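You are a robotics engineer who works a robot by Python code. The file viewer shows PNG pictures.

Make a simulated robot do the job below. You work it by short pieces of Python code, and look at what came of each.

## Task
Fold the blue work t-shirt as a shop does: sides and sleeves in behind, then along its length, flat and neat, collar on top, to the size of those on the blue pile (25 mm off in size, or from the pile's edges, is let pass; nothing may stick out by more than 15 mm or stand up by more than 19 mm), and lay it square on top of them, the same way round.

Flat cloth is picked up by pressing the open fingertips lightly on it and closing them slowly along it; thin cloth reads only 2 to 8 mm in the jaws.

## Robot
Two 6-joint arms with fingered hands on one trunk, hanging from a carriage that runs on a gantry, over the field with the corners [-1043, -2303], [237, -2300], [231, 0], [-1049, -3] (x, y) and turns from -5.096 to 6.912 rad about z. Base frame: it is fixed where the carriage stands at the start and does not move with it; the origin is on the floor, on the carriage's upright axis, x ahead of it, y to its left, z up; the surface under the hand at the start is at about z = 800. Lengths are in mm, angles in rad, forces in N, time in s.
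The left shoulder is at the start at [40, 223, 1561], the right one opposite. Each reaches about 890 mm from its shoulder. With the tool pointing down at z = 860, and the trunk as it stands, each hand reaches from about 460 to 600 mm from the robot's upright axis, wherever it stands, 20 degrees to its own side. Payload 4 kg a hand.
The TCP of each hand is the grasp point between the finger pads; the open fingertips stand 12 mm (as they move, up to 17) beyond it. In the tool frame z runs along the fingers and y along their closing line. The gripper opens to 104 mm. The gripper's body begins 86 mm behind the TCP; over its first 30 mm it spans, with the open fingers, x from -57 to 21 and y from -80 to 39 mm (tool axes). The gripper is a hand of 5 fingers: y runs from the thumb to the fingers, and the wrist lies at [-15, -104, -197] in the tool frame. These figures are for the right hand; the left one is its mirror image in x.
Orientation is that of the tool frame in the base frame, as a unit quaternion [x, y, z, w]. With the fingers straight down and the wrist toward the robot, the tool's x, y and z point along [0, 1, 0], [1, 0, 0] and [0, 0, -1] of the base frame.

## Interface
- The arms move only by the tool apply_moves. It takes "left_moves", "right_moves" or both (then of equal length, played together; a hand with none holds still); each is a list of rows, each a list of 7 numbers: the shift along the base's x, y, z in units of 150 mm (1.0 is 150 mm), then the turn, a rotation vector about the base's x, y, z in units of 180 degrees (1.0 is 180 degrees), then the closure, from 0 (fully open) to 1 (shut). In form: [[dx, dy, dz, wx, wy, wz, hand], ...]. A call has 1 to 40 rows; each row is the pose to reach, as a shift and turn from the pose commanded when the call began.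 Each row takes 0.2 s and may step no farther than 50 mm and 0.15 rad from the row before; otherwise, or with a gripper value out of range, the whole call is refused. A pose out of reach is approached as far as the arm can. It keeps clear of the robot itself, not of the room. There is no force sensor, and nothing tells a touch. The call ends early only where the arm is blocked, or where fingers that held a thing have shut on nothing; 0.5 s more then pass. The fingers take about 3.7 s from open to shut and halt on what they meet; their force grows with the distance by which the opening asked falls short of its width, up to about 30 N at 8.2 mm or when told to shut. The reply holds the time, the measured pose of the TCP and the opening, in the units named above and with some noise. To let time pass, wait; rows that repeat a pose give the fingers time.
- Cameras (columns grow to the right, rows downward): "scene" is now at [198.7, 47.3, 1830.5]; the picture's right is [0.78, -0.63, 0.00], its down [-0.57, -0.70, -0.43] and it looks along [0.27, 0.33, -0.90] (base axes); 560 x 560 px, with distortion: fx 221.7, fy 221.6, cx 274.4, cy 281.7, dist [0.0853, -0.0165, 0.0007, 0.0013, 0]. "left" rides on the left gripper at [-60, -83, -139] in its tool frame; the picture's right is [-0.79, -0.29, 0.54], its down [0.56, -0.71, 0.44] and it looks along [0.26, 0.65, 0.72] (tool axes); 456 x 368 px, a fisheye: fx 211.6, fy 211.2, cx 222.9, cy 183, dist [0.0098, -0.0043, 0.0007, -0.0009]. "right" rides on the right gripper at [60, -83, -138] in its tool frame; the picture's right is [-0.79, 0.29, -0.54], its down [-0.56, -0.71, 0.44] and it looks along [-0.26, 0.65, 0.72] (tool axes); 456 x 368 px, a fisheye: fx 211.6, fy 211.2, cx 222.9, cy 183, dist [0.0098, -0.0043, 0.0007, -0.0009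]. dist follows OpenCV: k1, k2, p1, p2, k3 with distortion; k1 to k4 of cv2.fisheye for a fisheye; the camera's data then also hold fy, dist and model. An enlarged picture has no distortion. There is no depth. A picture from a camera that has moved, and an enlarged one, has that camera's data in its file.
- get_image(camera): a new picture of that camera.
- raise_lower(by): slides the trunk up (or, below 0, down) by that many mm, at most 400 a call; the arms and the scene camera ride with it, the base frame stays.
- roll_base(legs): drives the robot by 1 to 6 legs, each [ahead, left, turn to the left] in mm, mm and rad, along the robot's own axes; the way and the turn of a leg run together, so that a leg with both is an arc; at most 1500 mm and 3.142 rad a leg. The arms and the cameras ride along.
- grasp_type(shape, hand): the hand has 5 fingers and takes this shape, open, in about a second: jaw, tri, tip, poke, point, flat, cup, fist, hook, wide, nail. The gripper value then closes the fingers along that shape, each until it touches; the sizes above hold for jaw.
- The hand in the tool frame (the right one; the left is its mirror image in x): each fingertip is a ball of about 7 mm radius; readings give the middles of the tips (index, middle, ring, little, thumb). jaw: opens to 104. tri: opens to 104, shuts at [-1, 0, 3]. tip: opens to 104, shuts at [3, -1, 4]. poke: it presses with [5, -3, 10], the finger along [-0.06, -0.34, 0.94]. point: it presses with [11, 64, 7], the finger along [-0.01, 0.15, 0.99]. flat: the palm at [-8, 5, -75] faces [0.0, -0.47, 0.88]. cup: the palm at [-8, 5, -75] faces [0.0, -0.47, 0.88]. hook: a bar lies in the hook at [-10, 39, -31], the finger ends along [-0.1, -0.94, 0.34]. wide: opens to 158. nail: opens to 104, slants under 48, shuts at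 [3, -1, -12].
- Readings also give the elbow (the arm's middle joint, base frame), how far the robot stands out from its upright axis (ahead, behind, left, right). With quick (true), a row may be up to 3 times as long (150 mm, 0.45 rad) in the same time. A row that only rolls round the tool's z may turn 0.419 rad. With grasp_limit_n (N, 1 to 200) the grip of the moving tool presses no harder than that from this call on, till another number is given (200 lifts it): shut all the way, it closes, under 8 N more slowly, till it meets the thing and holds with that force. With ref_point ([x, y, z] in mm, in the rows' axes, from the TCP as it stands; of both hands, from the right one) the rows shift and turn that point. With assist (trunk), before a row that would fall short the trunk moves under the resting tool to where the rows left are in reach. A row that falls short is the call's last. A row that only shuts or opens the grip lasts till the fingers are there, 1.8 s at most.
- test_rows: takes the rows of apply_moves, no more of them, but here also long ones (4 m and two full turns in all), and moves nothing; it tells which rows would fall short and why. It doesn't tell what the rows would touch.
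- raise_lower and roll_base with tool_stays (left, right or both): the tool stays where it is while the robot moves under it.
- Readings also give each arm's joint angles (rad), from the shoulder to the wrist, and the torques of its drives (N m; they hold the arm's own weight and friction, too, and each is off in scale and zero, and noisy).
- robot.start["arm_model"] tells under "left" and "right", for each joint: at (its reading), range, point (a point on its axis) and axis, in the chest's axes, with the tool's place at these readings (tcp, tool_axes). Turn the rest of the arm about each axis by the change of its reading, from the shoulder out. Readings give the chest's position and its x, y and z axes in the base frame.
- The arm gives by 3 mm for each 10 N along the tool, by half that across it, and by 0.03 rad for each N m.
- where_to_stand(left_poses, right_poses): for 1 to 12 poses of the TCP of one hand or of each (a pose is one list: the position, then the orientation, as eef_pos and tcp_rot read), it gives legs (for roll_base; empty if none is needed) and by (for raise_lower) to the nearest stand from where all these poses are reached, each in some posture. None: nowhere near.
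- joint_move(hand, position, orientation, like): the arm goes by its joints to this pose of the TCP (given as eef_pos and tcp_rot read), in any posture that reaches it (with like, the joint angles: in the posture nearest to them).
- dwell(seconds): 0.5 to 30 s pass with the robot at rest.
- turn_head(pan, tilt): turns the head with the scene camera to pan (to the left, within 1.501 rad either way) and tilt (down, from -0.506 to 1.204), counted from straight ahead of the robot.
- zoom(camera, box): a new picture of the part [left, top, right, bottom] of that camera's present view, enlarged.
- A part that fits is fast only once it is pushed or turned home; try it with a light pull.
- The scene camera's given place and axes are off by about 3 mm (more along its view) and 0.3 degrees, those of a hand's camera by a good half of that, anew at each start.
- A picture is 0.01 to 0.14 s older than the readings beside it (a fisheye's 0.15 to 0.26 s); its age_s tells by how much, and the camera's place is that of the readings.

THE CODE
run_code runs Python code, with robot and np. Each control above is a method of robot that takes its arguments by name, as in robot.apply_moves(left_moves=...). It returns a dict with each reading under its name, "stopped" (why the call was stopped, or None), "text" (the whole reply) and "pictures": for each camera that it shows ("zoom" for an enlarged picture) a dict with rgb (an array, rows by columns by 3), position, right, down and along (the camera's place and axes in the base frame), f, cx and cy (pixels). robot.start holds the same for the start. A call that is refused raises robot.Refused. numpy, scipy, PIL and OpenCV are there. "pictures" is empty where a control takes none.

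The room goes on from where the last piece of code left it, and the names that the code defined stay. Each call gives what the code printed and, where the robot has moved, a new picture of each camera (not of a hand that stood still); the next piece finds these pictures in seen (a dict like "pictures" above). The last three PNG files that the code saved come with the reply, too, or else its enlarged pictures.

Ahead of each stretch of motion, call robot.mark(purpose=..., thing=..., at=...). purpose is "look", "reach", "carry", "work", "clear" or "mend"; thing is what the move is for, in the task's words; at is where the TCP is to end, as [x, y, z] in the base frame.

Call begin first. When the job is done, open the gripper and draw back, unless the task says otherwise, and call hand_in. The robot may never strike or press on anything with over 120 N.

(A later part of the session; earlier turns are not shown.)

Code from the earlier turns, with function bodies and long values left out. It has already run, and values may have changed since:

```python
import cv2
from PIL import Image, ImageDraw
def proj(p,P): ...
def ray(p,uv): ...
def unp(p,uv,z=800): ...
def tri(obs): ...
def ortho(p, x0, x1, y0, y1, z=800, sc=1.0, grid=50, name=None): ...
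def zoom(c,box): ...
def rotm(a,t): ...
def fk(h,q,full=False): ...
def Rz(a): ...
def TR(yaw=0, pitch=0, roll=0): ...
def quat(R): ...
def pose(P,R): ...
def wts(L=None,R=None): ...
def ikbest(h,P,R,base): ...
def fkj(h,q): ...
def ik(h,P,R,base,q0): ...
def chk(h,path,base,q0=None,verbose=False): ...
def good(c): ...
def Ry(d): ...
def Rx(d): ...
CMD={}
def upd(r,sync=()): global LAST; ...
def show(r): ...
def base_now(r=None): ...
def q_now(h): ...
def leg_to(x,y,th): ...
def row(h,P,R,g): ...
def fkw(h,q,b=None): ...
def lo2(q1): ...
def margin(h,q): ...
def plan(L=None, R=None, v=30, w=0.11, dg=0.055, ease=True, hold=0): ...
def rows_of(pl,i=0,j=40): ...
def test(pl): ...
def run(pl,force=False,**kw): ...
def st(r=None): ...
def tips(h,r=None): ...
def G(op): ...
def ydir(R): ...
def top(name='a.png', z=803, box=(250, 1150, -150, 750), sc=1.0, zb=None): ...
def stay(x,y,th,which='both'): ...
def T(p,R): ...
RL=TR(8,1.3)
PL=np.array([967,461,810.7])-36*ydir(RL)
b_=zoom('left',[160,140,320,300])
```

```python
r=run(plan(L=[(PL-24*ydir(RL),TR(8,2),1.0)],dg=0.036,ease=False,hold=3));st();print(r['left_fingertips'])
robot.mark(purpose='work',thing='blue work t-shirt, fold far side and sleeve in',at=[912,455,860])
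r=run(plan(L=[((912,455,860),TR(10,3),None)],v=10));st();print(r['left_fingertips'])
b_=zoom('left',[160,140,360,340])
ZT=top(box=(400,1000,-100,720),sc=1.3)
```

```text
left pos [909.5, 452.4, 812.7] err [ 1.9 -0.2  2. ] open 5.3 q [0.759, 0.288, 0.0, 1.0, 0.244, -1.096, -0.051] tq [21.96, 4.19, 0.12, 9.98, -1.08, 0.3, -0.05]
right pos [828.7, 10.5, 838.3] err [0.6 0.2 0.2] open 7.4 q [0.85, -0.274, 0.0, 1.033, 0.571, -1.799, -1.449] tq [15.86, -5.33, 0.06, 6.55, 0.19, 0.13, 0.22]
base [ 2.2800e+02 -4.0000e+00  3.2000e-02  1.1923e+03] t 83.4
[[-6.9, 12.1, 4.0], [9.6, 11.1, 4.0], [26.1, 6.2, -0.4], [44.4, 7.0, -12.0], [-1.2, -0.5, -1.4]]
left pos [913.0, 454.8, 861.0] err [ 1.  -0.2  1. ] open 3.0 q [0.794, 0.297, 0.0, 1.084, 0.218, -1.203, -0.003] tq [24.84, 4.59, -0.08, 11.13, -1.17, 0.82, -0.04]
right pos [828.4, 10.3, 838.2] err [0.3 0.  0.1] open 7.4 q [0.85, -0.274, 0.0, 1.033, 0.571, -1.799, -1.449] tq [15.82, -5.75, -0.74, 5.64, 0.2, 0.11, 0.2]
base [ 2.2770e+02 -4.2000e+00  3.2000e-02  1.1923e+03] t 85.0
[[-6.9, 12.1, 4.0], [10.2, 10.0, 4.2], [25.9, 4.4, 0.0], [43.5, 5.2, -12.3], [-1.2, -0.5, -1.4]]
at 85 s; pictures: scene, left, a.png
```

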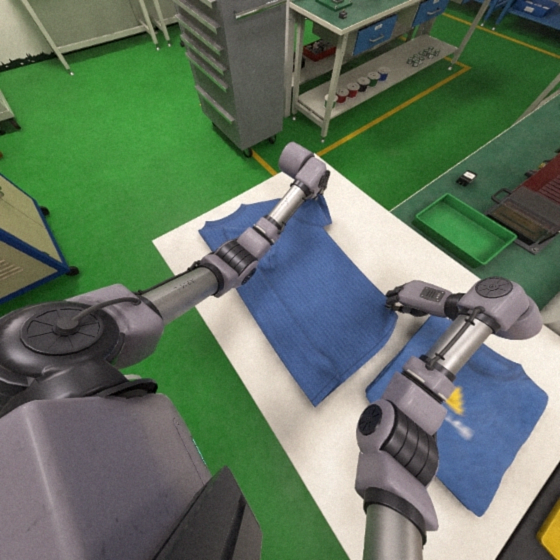

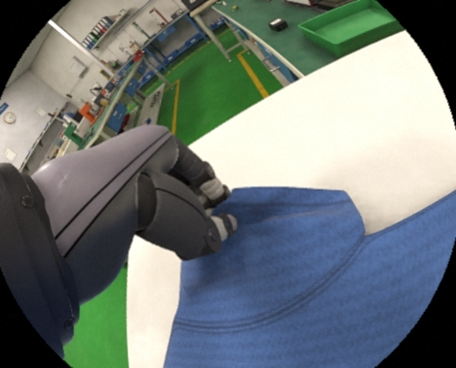

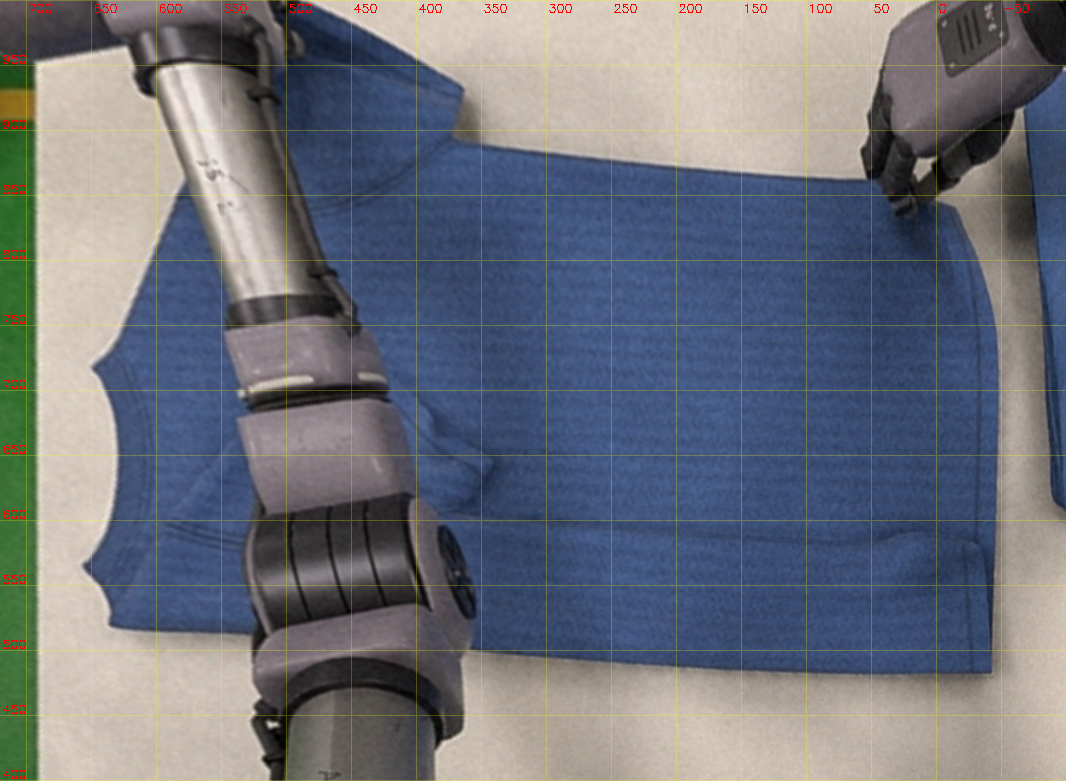

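```python
b_=zoom('left',[160,140,300,280]);a=zoom('right',[300,90,370,160]);zs=zoom('scene',[285,160,355,230])
```

```text
at 85 s; pictures: 187_zoom.png, 188_zoom.png, 189_zoom.png
```

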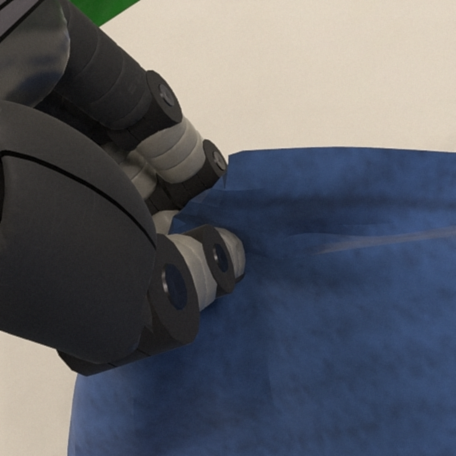

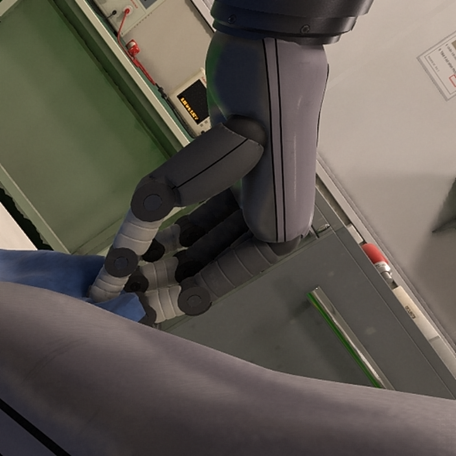

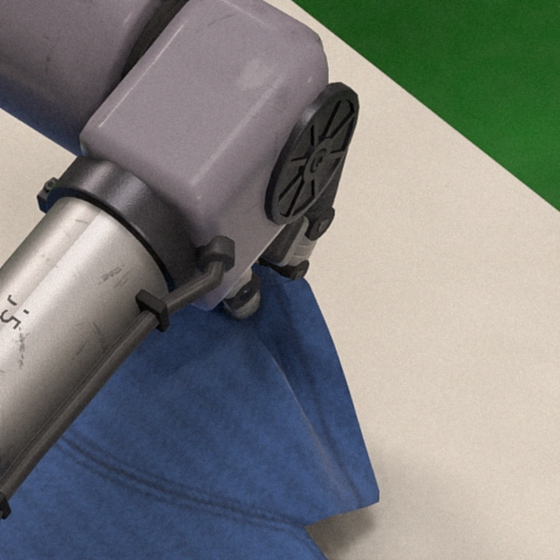

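```python
L1=[((880,457,920),TR(10,8),None),((825,459,955),TR(10,14),None)]
R1=[((812,11,860),Ry(-6)@Rx(15)@TR(103),None),((788,12,876),Ry(-11)@Rx(22)@TR(101),None)]
L2=[((786,461,962),TR(10,18),None),((725,464,945),TR(10,24),None),((680,466,905),TR(10,28),None)]
R2=[((761,13,881),Ry(-17)@Rx(20)@TR(100),None),((732,14,873),Ry(-27)@Rx(16)@TR(100),None),((714,15,858),Ry(-35)@Rx(14)@TR(100),None)]
L3=[((630,468,840),TR(10,28),None)];R3=[((700,16,836),Ry(-40)@Rx(12)@TR(100),None)]
for bb in [(130,-4,0.15,1192),(130,-4,0.22,1192),(110,-4,0.2,1192),(150,-4,0.25,1192)]:
    print(bb,chk('left',[x[:2] for x in L1[-1:]+L2+L3],bb,q_now('left')),chk('right',[x[:2] for x in R1[-1:]+R2+R3],bb,q_now('right')))
bb=(130,-4,0.2,1192);chk('left',[x[:2] for x in L1[-1:]+L2+L3],bb,q_now('left'),True),chk('right',[x[:2] for x in R1[-1:]+R2+R3],bb,q_now('right'),True)
pl=plan(L=L1,R=R1,v=16);print(test(pl))
```

```text
(130, -4, 0.15, 1192) [0.3, 0.56, 882, 0.77, 1.16] [0.1, -0.09, 884, 1.55, 1.12]
(130, -4, 0.22, 1192) [0.2, 0.46, 870, 0.83, 1.04] [0.1, 0.01, 872, 1.53, 1.24]
(110, -4, 0.2, 1192) [0.2, 0.47, 873, 0.82, 0.93] [0.1, 0.01, 880, 1.51, 1.05]
(150, -4, 0.25, 1192) [0.2, 0.43, 867, 0.84, 1.13] [0.1, 0.02, 864, 1.54, 1.4]
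left [825 459 955] [ 0.95  0.09  1.08  0.13 -1.14 -0.07] 0.0 elb [ 408.  313. 1016.] wr [ 676.  448. 1121.]
left [786 461 962] [ 0.79  0.14  1.37  0.17 -1.2  -0.05] 0.0 elb [373. 320. 973.] wr [ 625.  448. 1117.]
left [725 464 945] [ 0.53  0.22  1.7   0.23 -1.16  0.01] 0.0 elb [302. 336. 918.] wr [ 549.  448. 1083.]
left [680 466 905] [ 0.3   0.3   1.84  0.27 -1.    0.07] 0.2 elb [230. 347. 887.] wr [ 495.  449. 1030.]
left [630 468 840] [ 0.08  0.36  1.88  0.27 -0.81  0.11] 0.2 elb [157. 352. 873.] wr [445. 451. 965.]
right [788  12 876] [ 0.79  0.04  1.2   1.03 -1.66 -1.43] 0.1 elb [ 478. -177.  973.] wr [ 794. -154. 1026.]
right [761  13 881] [ 0.65  0.01  1.48  0.95 -1.68 -1.38] 0.1 elb [ 443. -172.  937.] wr [ 748. -149. 1035.]
right [732  14 873] [ 0.49 -0.07  1.73  0.76 -1.67 -1.47] 0.0 elb [ 394. -152.  904.] wr [ 688. -137. 1032.]
right [714  15 858] [ 0.37 -0.15  1.86  0.63 -1.61 -1.6 ] 0.0 elb [ 352. -135.  886.] wr [ 645. -130. 1014.]
right [700  16 836] [ 0.27 -0.21  1.91  0.53 -1.54 -1.72] 0.0 elb [ 316. -120.  876.] wr [ 615. -123.  989.]
['every row is in reach']
at 85 s; pictures: scene
```

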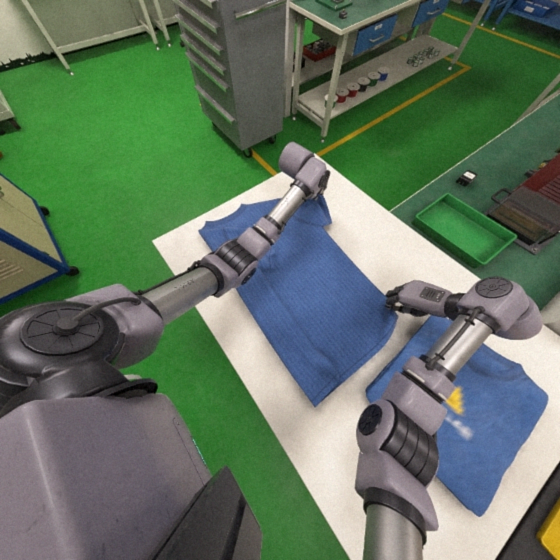

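```python
robot.mark(purpose='work',thing='blue work t-shirt, fold far side and sleeve in',at=[680,466,905])
r=run(pl)
r=stay(105,-4,0.25);st()
pl=plan(L=L2,R=R2,v=16);print(test(pl))
r=run(pl);st()
ZT=top(box=(400,900,-100,720),sc=1.3)
```

```text
left pos [824.3, 459.2, 955.6] err [0. 0. 0.] open 3.0 q [1.103, 0.019, 0.0, 0.768, 0.094, -0.986, -0.099] tq [28.25, 0.26, -0.03, 12.33, -1.18, 0.97, 0.05]
right pos [787.4, 12.6, 875.9] err [0. 0. 0.] open 7.4 q [0.845, 0.113, 0.0, 1.103, 1.068, -1.628, -1.468] tq [15.51, 1.94, -0.16, 6.7, 0.62, 0.35, 0.23]
base [ 1.0440e+02 -4.6000e+00  2.5200e-01  1.1923e+03] t 91.0
['every row is in reach']
left pos [679.6, 466.1, 905.6] err [-0.4  0.1  0.6] open 3.0 q [0.435, 0.169, 0.0, 1.693, 0.244, -0.998, -0.059] tq [20.02, 2.67, 0.0, 10.95, -1.07, 1.02, 0.02]
right pos [713.7, 15.2, 857.7] err [-0.3  0.2 -0.3] open 7.1 q [0.4, -0.045, 0.0, 1.812, 0.696, -1.555, -1.555] tq [11.99, -0.69, -0.6, 6.73, 0.1, 0.71, 0.28]
base [ 1.0430e+02 -4.5000e+00  2.5200e-01  1.1923e+03] t 93.9
at 94 s; pictures: scene, right, left, a.png
```

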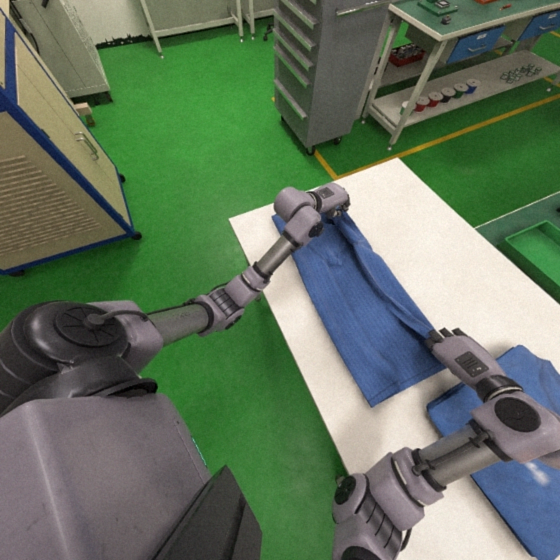

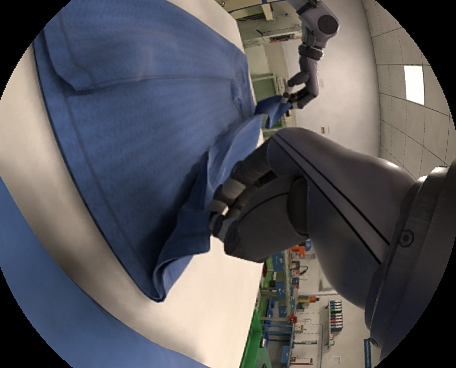

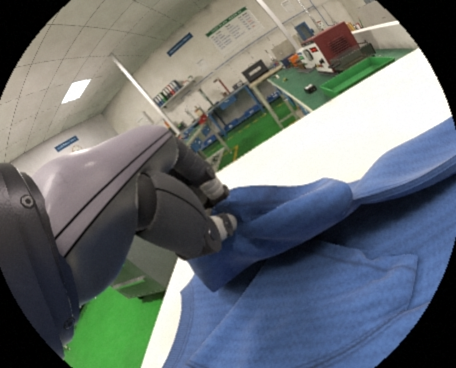

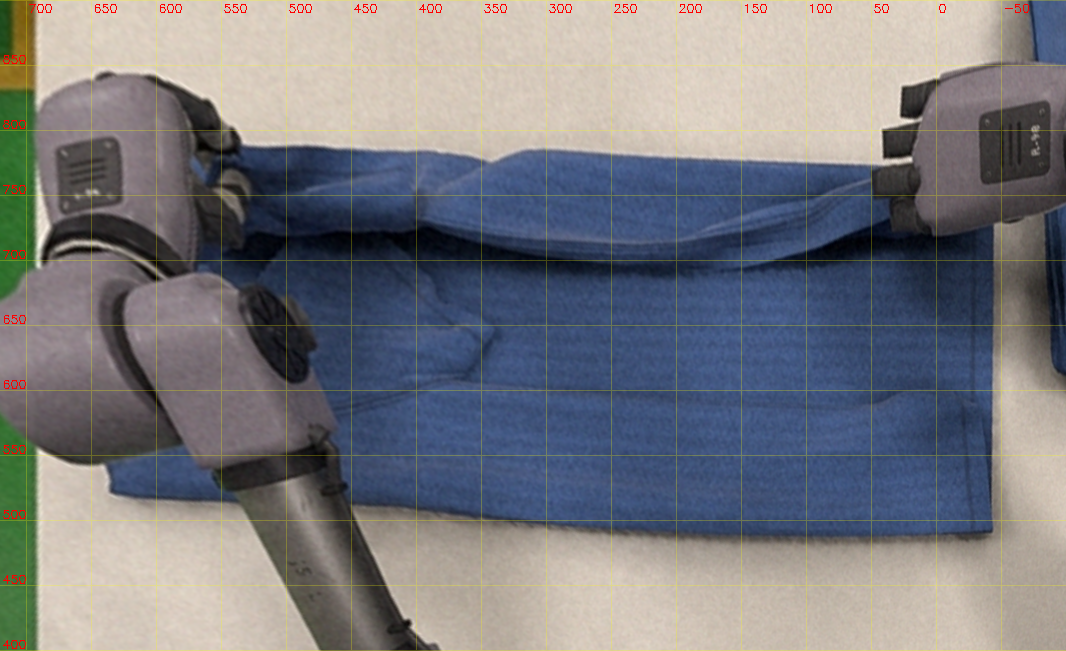

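```python
robot.mark(purpose='work',thing='blue work t-shirt, lay far side and sleeve down',at=[644,468,843])
L3=[((658,467,875),TR(10,32),None),((644,468,843),TR(10,34),None)];R3=[((703,15,847),Ry(-38)@Rx(13)@TR(100),None),((695,15,834),Ry(-40)@Rx(12)@TR(100),None)]
pl=plan(L=L3,R=R3,v=14);print(test(pl))
r=run(pl);st()
ZT=top(box=(400,900,-100,720),sc=1.3)
```

```text
['every row is in reach']
left pos [644.0, 468.0, 842.5] err [ 0.   0.  -0.5] open 3.0 q [0.218, 0.211, 0.0, 1.717, 0.293, -0.695, -0.072] tq [16.55, 2.92, 0.06, 11.93, -1.19, 1.07, 0.02]
right pos [694.6, 15.2, 833.5] err [-0.4  0.2 -0.5] open 7.1 q [0.288, -0.105, 0.0, 1.88, 0.599, -1.489, -1.662] tq [10.11, -2.24, 0.18, 5.87, 0.25, 0.91, 0.19]
base [ 1.0430e+02 -4.4000e+00  2.5200e-01  1.1923e+03] t 96.1
at 96 s; pictures: scene, right, left, a.png
```

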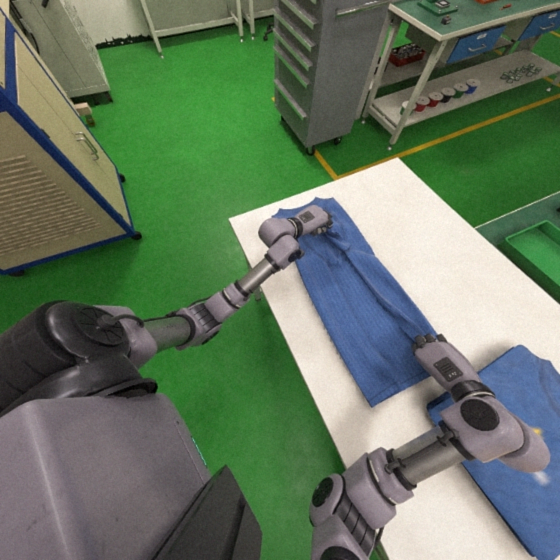

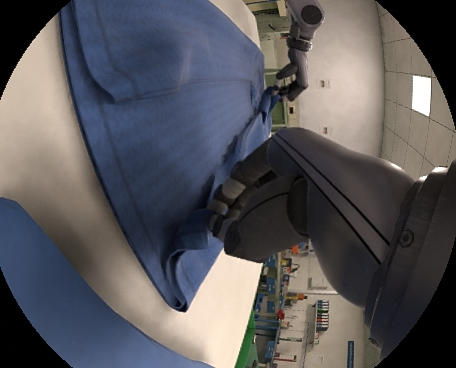

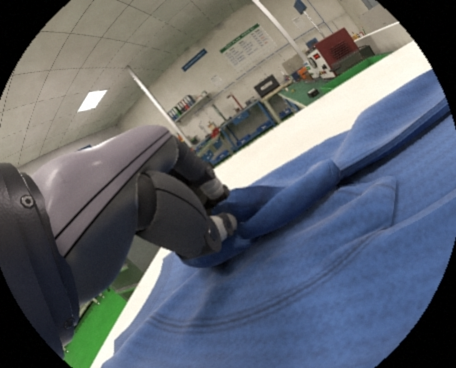

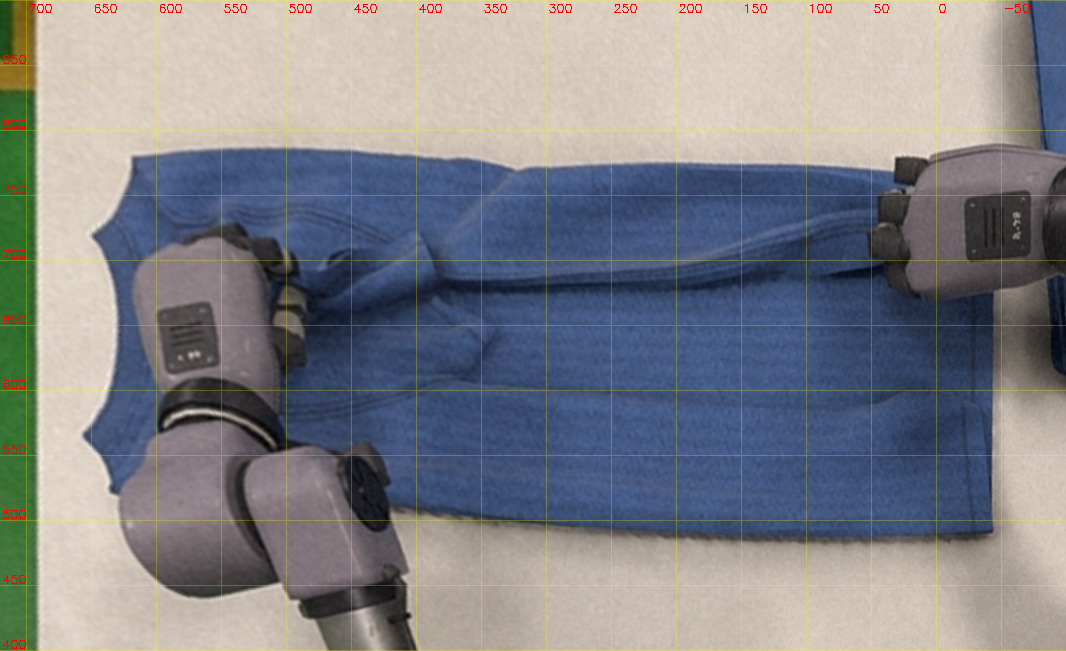

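```python
robot.mark(purpose='clear',thing='blue work t-shirt, far side',at=[640,468,890])
r=run(plan(L=[((642,468,846),None,G(44))],R=[((692,15,838),None,G(44))],ease=False,hold=1))
pl=plan(L=[((632,468,868),TR(10,26),None),((660,470,900),TR(10,8),None)],R=[((680,12,860),Ry(-30)@Rx(12)@TR(98),None),((700,0,895),Ry(-5)@Rx(12)@TR(90),None)],v=20);print(test(pl))
r=run(pl);st()
ZT=top(box=(400,900,-100,720),sc=1.3)
```

```text
['every row is in reach']
left pos [659.7, 469.9, 899.9] err [-0.3 -0.1 -0.1] open 43.0 q [0.597, 0.164, 0.0, 1.593, 0.218, -1.405, -0.065] tq [21.8, 2.33, 0.01, 11.18, -1.09, 0.91, 0.06]
right pos [699.5, 0.1, 895.1] err [-0.5  0.1  0.1] open 42.6 q [0.593, 0.052, 0.0, 1.684, 0.883, -1.808, -0.946] tq [13.62, 0.92, -0.35, 6.04, 0.09, 0.78, 0.12]
base [ 1.0420e+02 -4.5000e+00  2.5200e-01  1.1923e+03] t 101.9
at 102 s; pictures: scene, right, left, a.png
```

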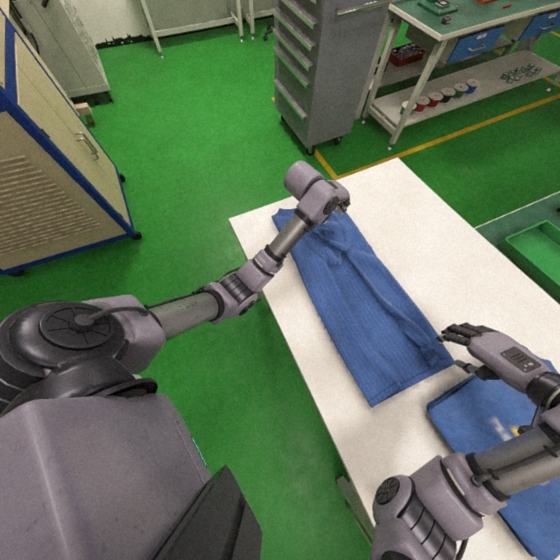

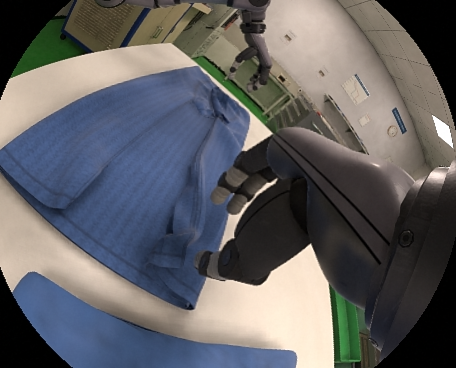

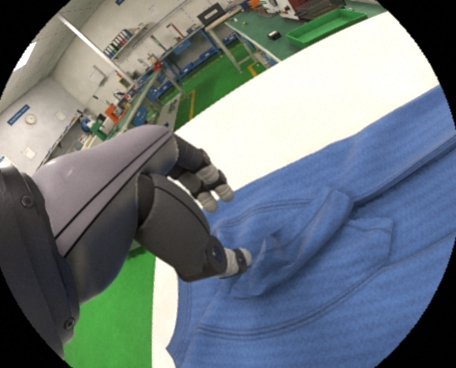

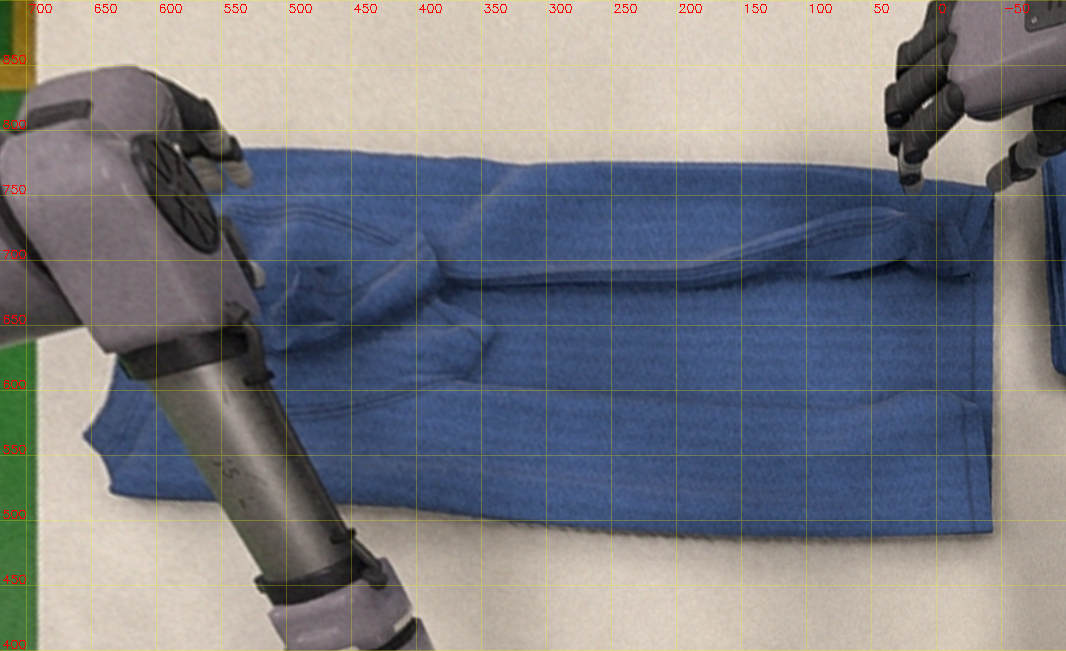

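```python
b_=zoom('left',[205,150,405,350]);a=zoom('right',[110,140,290,320]);a2=zoom('right',[165,60,265,160])
ortho(b_,560,800,320,600,z=822,sc=2.6,name='a.png',grid=20)
Image.fromarray(np.hstack([b_['rgb'],a['rgb'],a2['rgb']])).save('b.png')
```

```text
at 102 s; pictures: a.png, b.png
```

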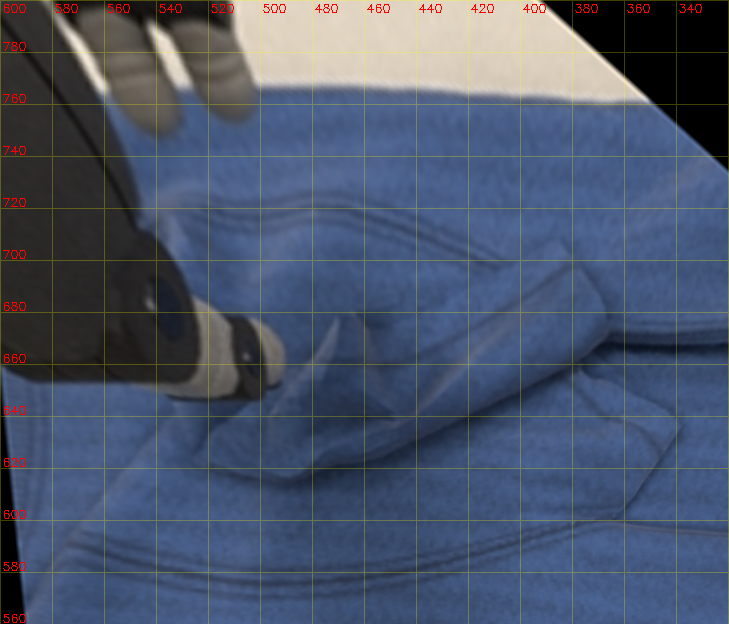

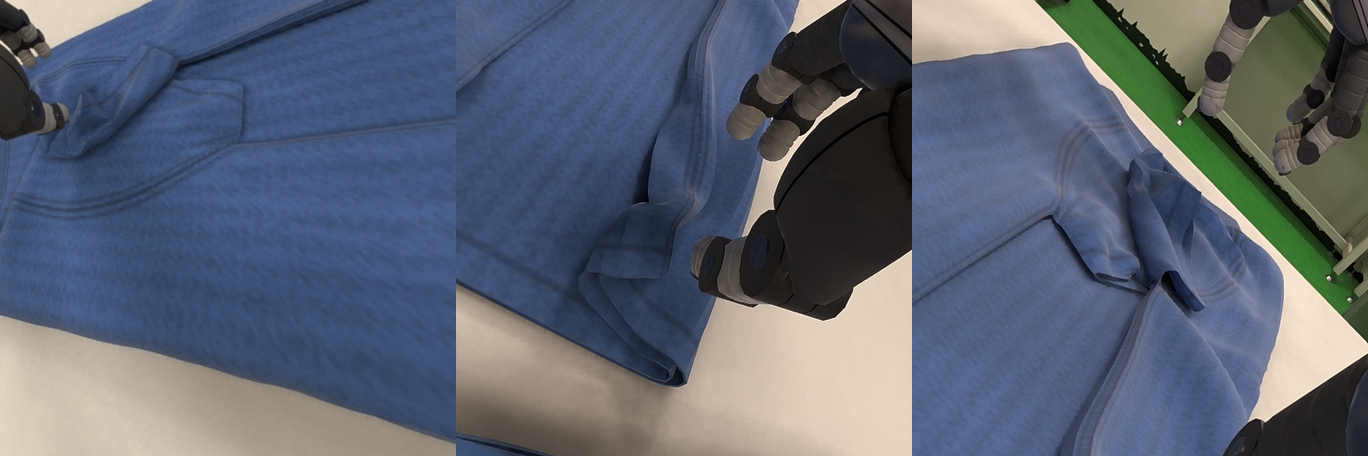

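```python
robot.mark(purpose='work',thing='blue work t-shirt, smooth far sleeve and hem corner',at=[610,335,822])
RA=TR(22,-3);RB=TR(92,0.5)
L=[((715,420,875),TR(18,0),None),((735,402,850),RA,None),((733,401,824),RA,None),((670,368,823),RA,None),((608,335,822),RA,None),((612,345,865),RA,None)]
Rr=[((735,15,870),RB,G(58)),((750,24,845),RB,G(70)),((748,24,822),RB,None),((695,20,820.5),RB,None),((642,14,820),RB,None),((640,10,865),RB,None)]
b=base_now();print(chk('left',[x[:2] for x in L],b,q_now('left')),chk('right',[x[:2] for x in Rr],b,q_now('right')))
pl=plan(L=L,R=Rr,v=18);print(test(pl))
r=run(pl);st()
ZT=top(box=(400,900,-100,720),sc=1.3)
```

```text
[0.1, -0.02, 895, 1.23, 1.01] [3.8, 0.0, 903, 1.7, 1.12]
["left hand would fall short: row 17 (row 17: the arm would meet the robot's body; short by 5.0 mm and 0.0 rad; another posture of the arm reaches the last pose; with assist the robot looks for a place from which the rows are in reach)", 'right hand would fall short: row 20 (row 20: joint 5 at its end (1 is at the shoulder); short by 5.0 mm and 0.0 rad; another posture of the arm reaches the last pose; with assist the robot looks for a place from which the rows are in reach)']
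NOT RUN ["left hand would fall short: row 17 (row 17: the arm would meet the robot's body; short by 5.0 mm and 0.0 rad; another posture of the arm reaches the last pose; with assist the robot looks for a place from which the rows are in reach)", 'right hand would fall short: row 20 (row 20: joint 5 at its end (1 is at the shoulder); short by 5.0 mm and 0.0 rad; another posture of the arm reaches the last pose; with assist the robot looks for a place from which the rows are in reach)']
Traceback (most recent call last):
  File "code58", line 8, in <module>
    r=run(pl);st()
  File "code19", line 37, in run
    print('NOT RUN',t);raise RuntimeError('short')
                       ^^^^^^^^^^^^^^^^^^^^^^^^^^^
RuntimeError: short
at 102 s; pictures: scene
```

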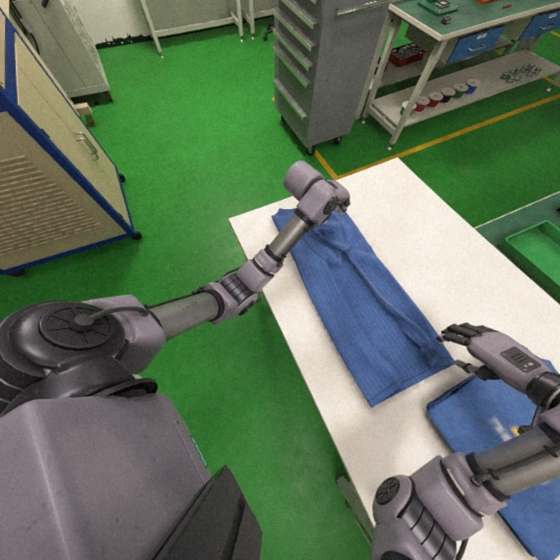

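```python
RA=TR(10,-3);RB=TR(84,0.5)
L=[((715,420,875),TR(10,0),None),((733,405,850),RA,None),((731,404,824),RA,None),((670,370,823),RA,None),((610,338,822),RA,None),((615,352,865),RA,None)]
Rr=[((735,15,870),RB,G(58)),((750,24,845),RB,G(70)),((748,24,822),RB,None),((695,20,820.5),RB,None),((640,14,820),RB,None),((640,10,865),TR(80,8),None)]
print(chk('left',[x[:2] for x in L],b,q_now('left')),chk('right',[x[:2] for x in Rr],b,q_now('right')))
pl=plan(L=L,R=Rr,v=18);print(test(pl))
r=run(pl);st()
ZT=top(box=(400,900,-100,720),sc=1.3)
```

```text
[0.1, 0.05, 893, 1.25, 1.03] [0.1, 0.06, 891, 1.66, 1.21]
['every row is in reach']
left pos [614.5, 353.0, 865.1] err [-0.5  1.   0.1] open 43.0 q [0.49, -0.138, 0.0, 1.738, -0.093, -1.639, -0.087] tq [19.85, -1.45, 0.16, 9.93, -0.81, 0.72, 0.02]
right pos [639.6, 10.2, 864.5] err [-0.4  0.2 -0.5] open 69.5 q [0.419, -0.093, 0.0, 1.892, 0.634, -1.859, -0.792] tq [11.68, -1.31, 0.1, 5.8, 0.07, 0.72, 0.15]
base [ 1.0440e+02 -4.2000e+00  2.5200e-01  1.1923e+03] t 106.3
at 106 s; pictures: scene, right, left, a.png
```

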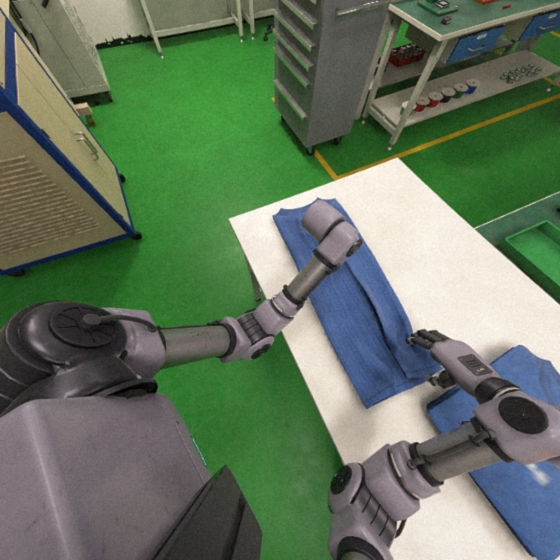

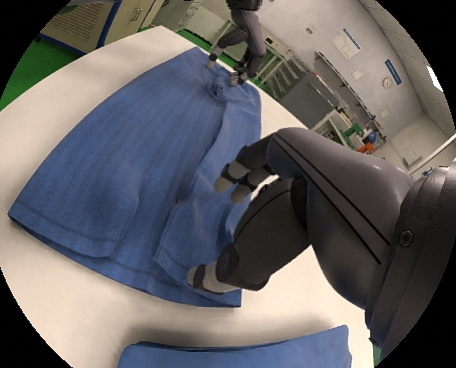

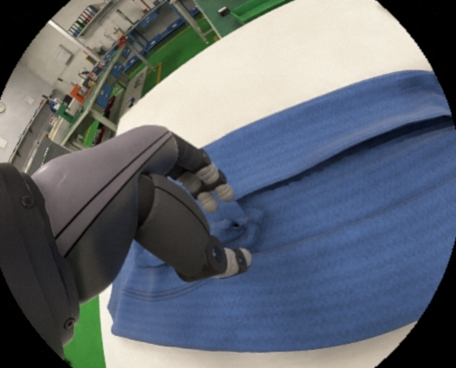

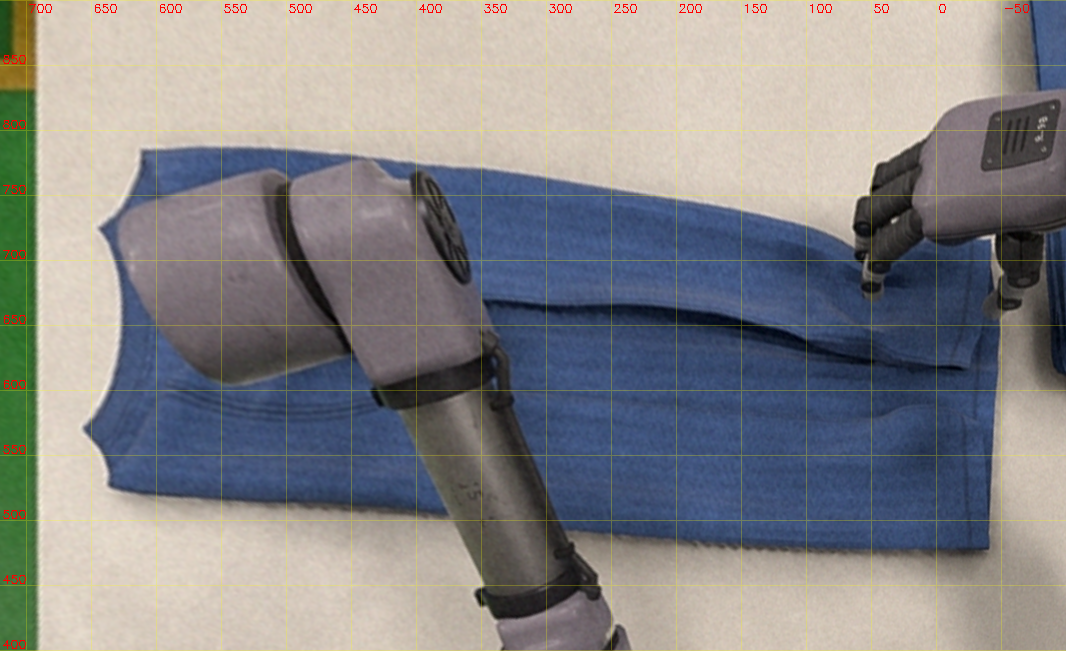

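```python
b_=zoom('left',[150,150,330,330]);a=zoom('right',[90,130,290,330]);zs=zoom('scene',[335,290,455,410]);b2=zoom('left',[230,40,456,266])
Image.fromarray(np.hstack([b_['rgb'],a['rgb'],b2['rgb']])).save('b.png')
ortho(seen['right'],440,800,-90,400,z=806,sc=2,name='a.png',grid=50);Image.fromarray(zs['rgb']).save('c.png')
```

```text
at 106 s; pictures: b.png, a.png, c.png
```

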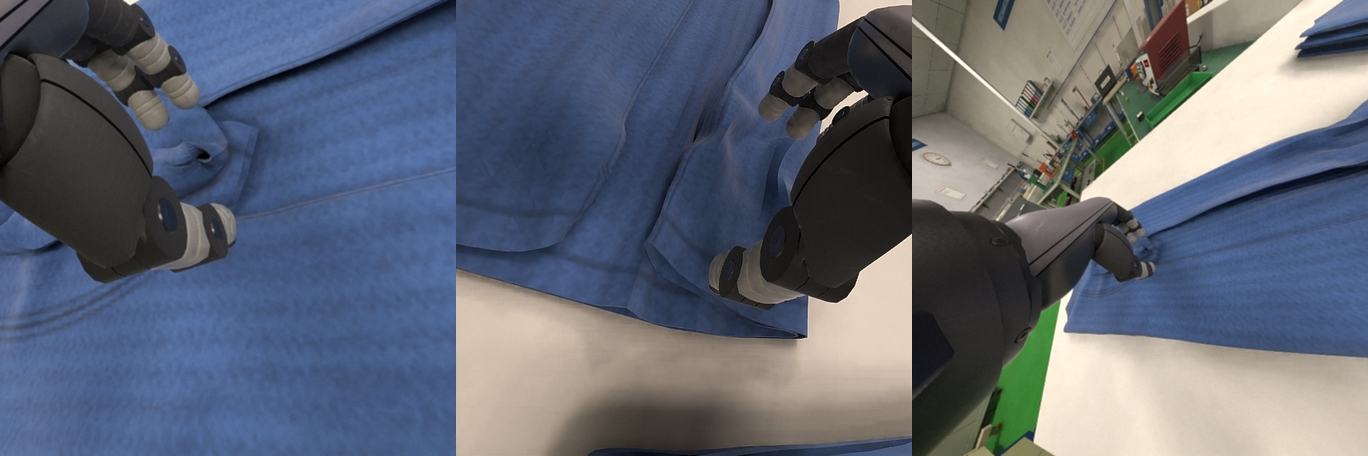

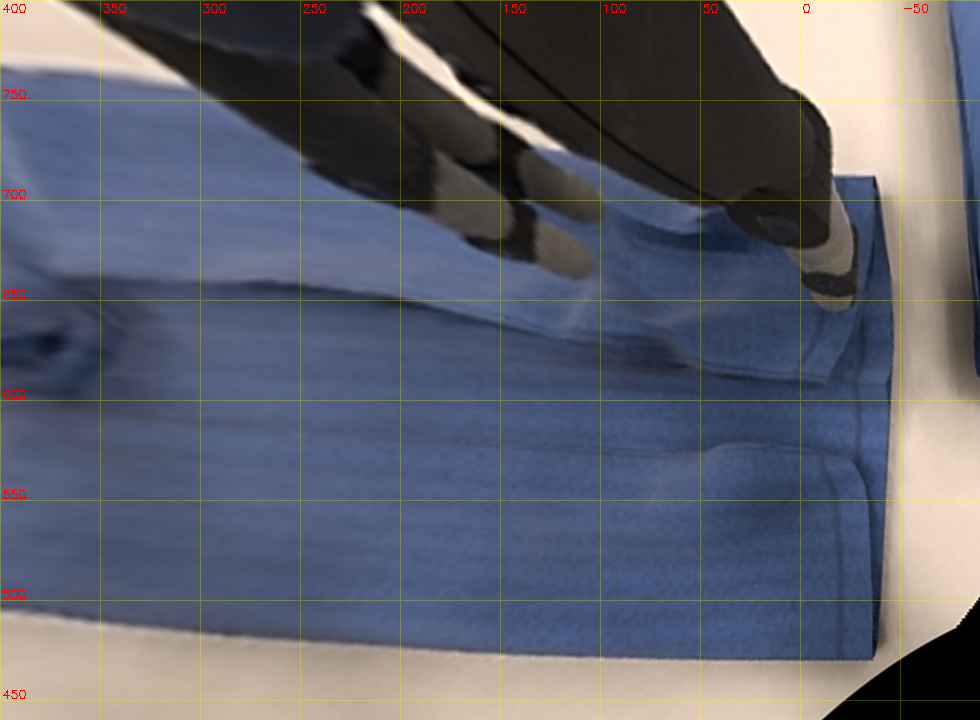

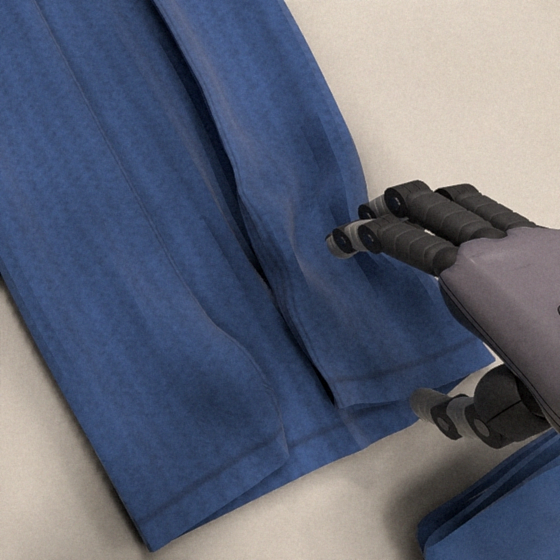

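```python
robot.mark(purpose='mend',thing='blue work t-shirt, draw far side out again',at=[740,16,817])
RB=TR(86,0.8)
pl=plan(R=[((684,18,845),RB,None),((689,18,822),RB,None),((689,18,816.5),RB,None)],v=12);print(test(pl))
r=run(pl);st();print(tips('right').round(1).tolist())
r=run(plan(R=[((738,15,816.5),RB,None)],v=8));st()
ZT=top(box=(400,900,-100,720),sc=1.3)
```

```text
['every row is in reach']
left pos [615.0, 352.2, 864.7] err [ 0.   0.2 -0.3] open 43.0 q [0.492, -0.14, 0.0, 1.735, -0.094, -1.635, -0.087] tq [19.6, -1.26, 0.11, 10.15, -0.88, 0.69, 0.02]
right pos [689.1, 18.1, 816.7] err [0.1 0.1 0.2] open 69.7 q [0.571, -0.108, 0.0, 1.51, 0.532, -1.787, -1.005] tq [12.45, -3.03, -0.07, 6.69, -0.09, 0.41, 0.02]
base [ 1.0430e+02 -4.4000e+00  2.5200e-01  1.1923e+03] t 108.2
[[683.2, 60.2, 813.3], [701.5, 58.7, 814.3], [722.7, 57.5, 817.4], [744.0, 53.7, 829.0], [686.3, -24.9, 812.7]]
left pos [614.9, 352.3, 864.7] err [-0.1  0.3 -0.3] open 43.0 q [0.492, -0.14, 0.0, 1.735, -0.094, -1.635, -0.087] tq [19.79, -1.21, 0.02, 10.17, -0.86, 0.7, -0.01]
right pos [737.4, 15.3, 817.1] err [-0.6  0.3  0.6] open 73.6 q [0.714, -0.059, 0.0, 1.26, 0.572, -1.696, -1.058] tq [14.8, -1.27, 0.0, 6.32, -0.26, 0.48, 0.11]
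base [ 1.0430e+02 -4.4000e+00  2.5200e-01  1.1923e+03] t 110.3
at 110 s; pictures: scene, right, a.png
```

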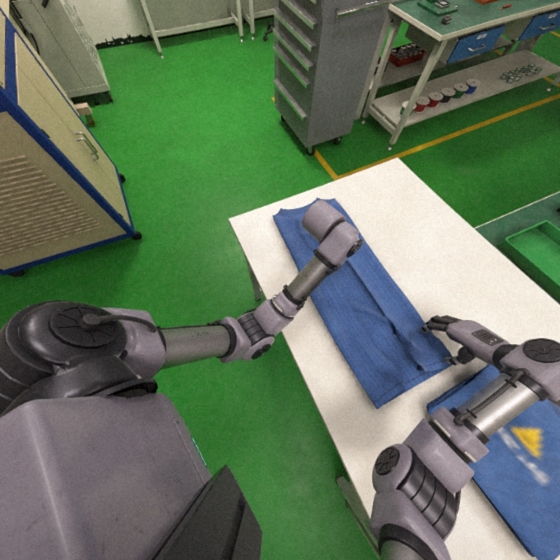

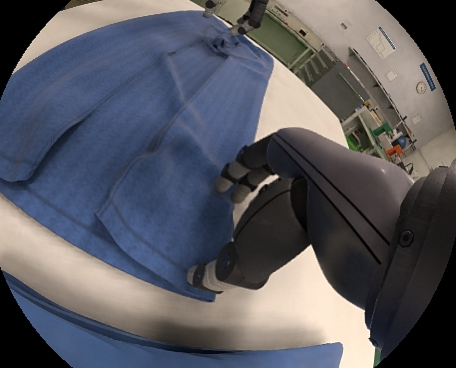

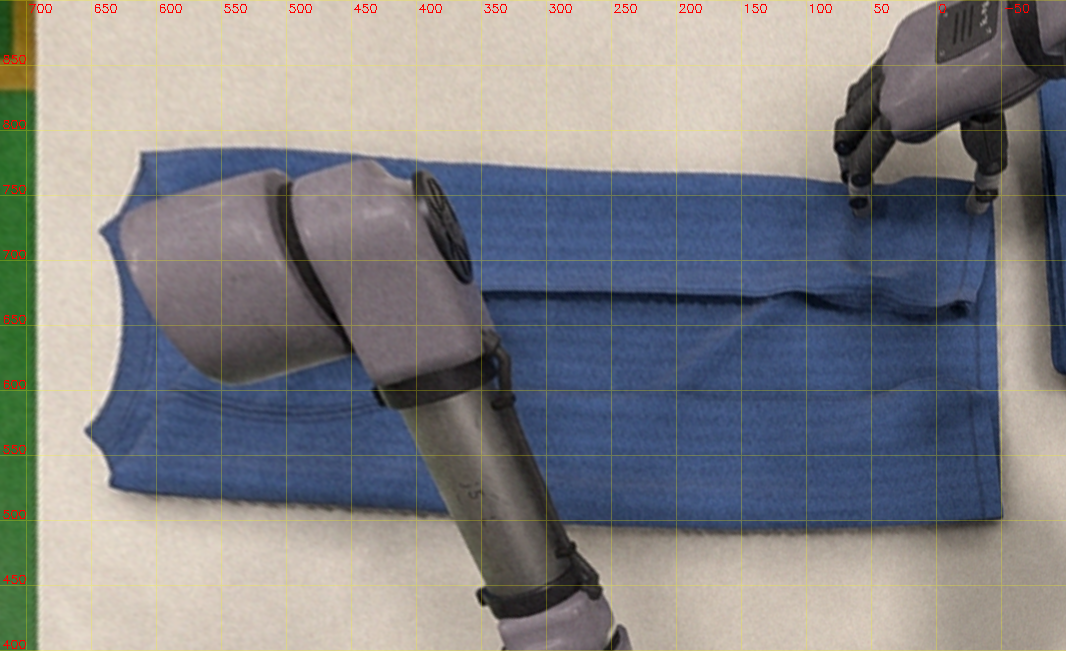

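```python
robot.mark(purpose='reach',thing='blue work t-shirt, far sleeve tip',at=[700,478,885])
pl=plan(L=[((650,410,885),TR(5,0),None),((700,478,885),TR(0,-3),None)],R=[((738,15,845),None,None),((735,20,900),TR(80,10),None)],v=25);print(test(pl))
r=run(pl);st()
b_=zoom('left',[190,160,390,360]);a=zoom('right',[150,20,260,130]);zs=zoom('scene',[295,195,375,275])
ortho(b_,560,800,320,600,z=818,sc=2.6,name='a.png',grid=20)
Image.fromarray(np.hstack([b_['rgb'],a['rgb'],cv2.resize(zs['rgb'],(456,456))])).save('b.png')
```

```text
['every row is in reach']
STOPPED stopped in row 4 (right hand): the held thing left the tool; the commanded pose is now the measured one
clock: 111.5
left_eef_pos: [651.7, 413.2, 885.1]
left_tcp_rot: [0.677, 0.736, -0.001, -0.001]
left_opening: 43.0
left_shape: jaw
left_fingertips: [[-7.7, 27.9, 3.4], [10.2, 28.5, 3.9], [27.9, 28.7, 0.6], [48.6, 30.3, -12.4], [0.2, -30.2, 3.2]]
left_joint angles: [0.614, 0.038, 0.0, 1.59, 0.14, -1.567, -0.134]
left_joint torques: [21.03, 0.04, 0.15, 10.85, -0.75, 0.81, -0.01]
left_elbow: [300.0, 290.0, 929.0]
right_eef_pos: [738.3, 16.3, 846.8]
right_tcp_rot: [0.035, 0.999, 0.007, -0.001]
right_opening: 65.1
right_shape: jaw
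right_fingertips: [[8.8, 40.0, 3.9], [-9.6, 40.7, 4.7], [-29.1, 41.3, 0.9], [-50.9, 39.2, -12.7], [0.6, -40.7, 3.2]]
right_joint angles: [0.738, -0.063, 0.0, 1.314, 0.578, -1.758, -1.016]
right_joint torques: [16.15, -1.98, -0.38, 6.02, -0.02, 0.25, 0.3]
right_elbow: [439.0, -126.0, 957.9]
left joints allow a turn about the tool's z of: [1.571, -2.269]
right joints allow a turn about the tool's z of: [0.873, -0.873]
trunk travel left (down, up): [-365.0, 435.0]
robot x, y, heading: [104.0, -5.7, 0.253]
stands out: [700.0, 90.0, 340.0, 300.0]
chest position: [104.7, -3.9, 1192.3]
chest axes: [[0.9684, 0.2494, 0.0005], [-0.2494, 0.9684, 0.0004], [-0.0004, -0.0005, 1.0]]
head pan, tilt: [0.888, 1.126]
stopped in row 4 (right hand): the held thing left the tool; the commanded pose is now the measured one
Traceback (most recent call last):
  File "code62", line 4, in <module>
    r=run(pl);st()
  File "code19", line 44, in run
    print('STOPPED',r['stopped']);print(r['text']);upd(r,tuple(pl));raise RuntimeError('stopped')
                                                                    ^^^^^^^^^^^^^^^^^^^^^^^^^^^^^
RuntimeError: stopped
at 112 s; pictures: scene, right, left
```

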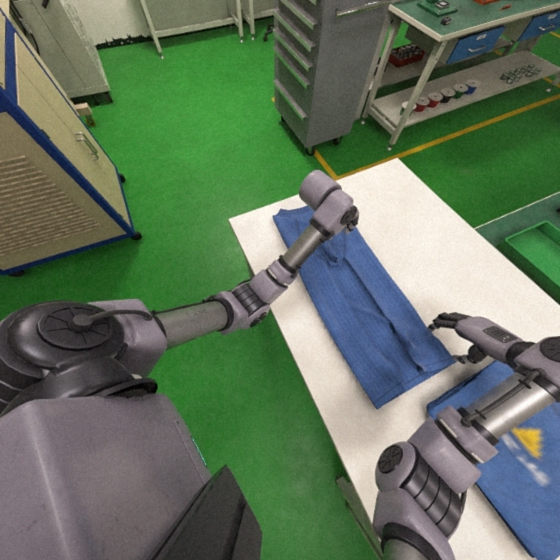

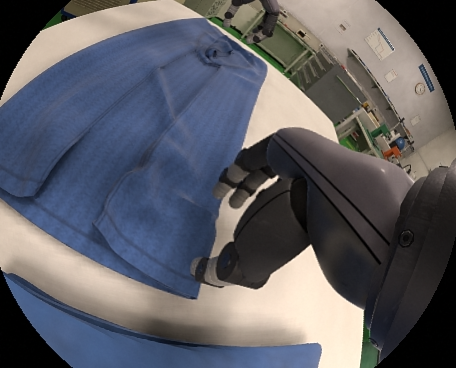

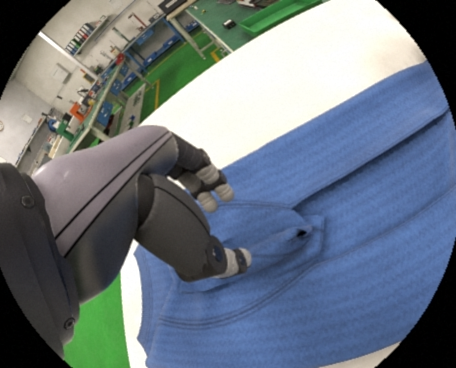

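```python
pl=plan(L=[((700,478,885),TR(0,-3),None)],R=[((735,20,900),TR(80,10),None)],v=25);print(test(pl))
r=run(pl);st()
b_=zoom('left',[190,160,390,360]);a=zoom('right',[150,20,260,130]);zs=zoom('scene',[295,195,375,275])
ortho(b_,560,800,320,600,z=818,sc=2.6,name='a.png',grid=20)
Image.fromarray(np.hstack([b_['rgb'],a['rgb'],cv2.resize(zs['rgb'],(456,456))])).save('b.png')
```

```text
['every row is in reach']
left pos [699.3, 477.3, 884.5] err [-0.7 -0.7 -0.5] open 43.0 q [0.855, 0.147, 0.0, 1.154, 0.286, -1.443, -0.286] tq [25.93, 2.15, 0.18, 11.05, -0.78, 0.73, -0.07]
right pos [734.4, 19.5, 900.0] err [-0.6 -0.5  0. ] open 68.8 q [0.693, -0.01, 0.0, 1.527, 0.735, -1.742, -0.831] tq [15.11, 0.54, -0.14, 5.45, 0.22, 0.5, 0.19]
base [ 1.0430e+02 -4.4000e+00  2.5200e-01  1.1923e+03] t 113.1
at 113 s; pictures: scene, right, left, a.png, b.png
```

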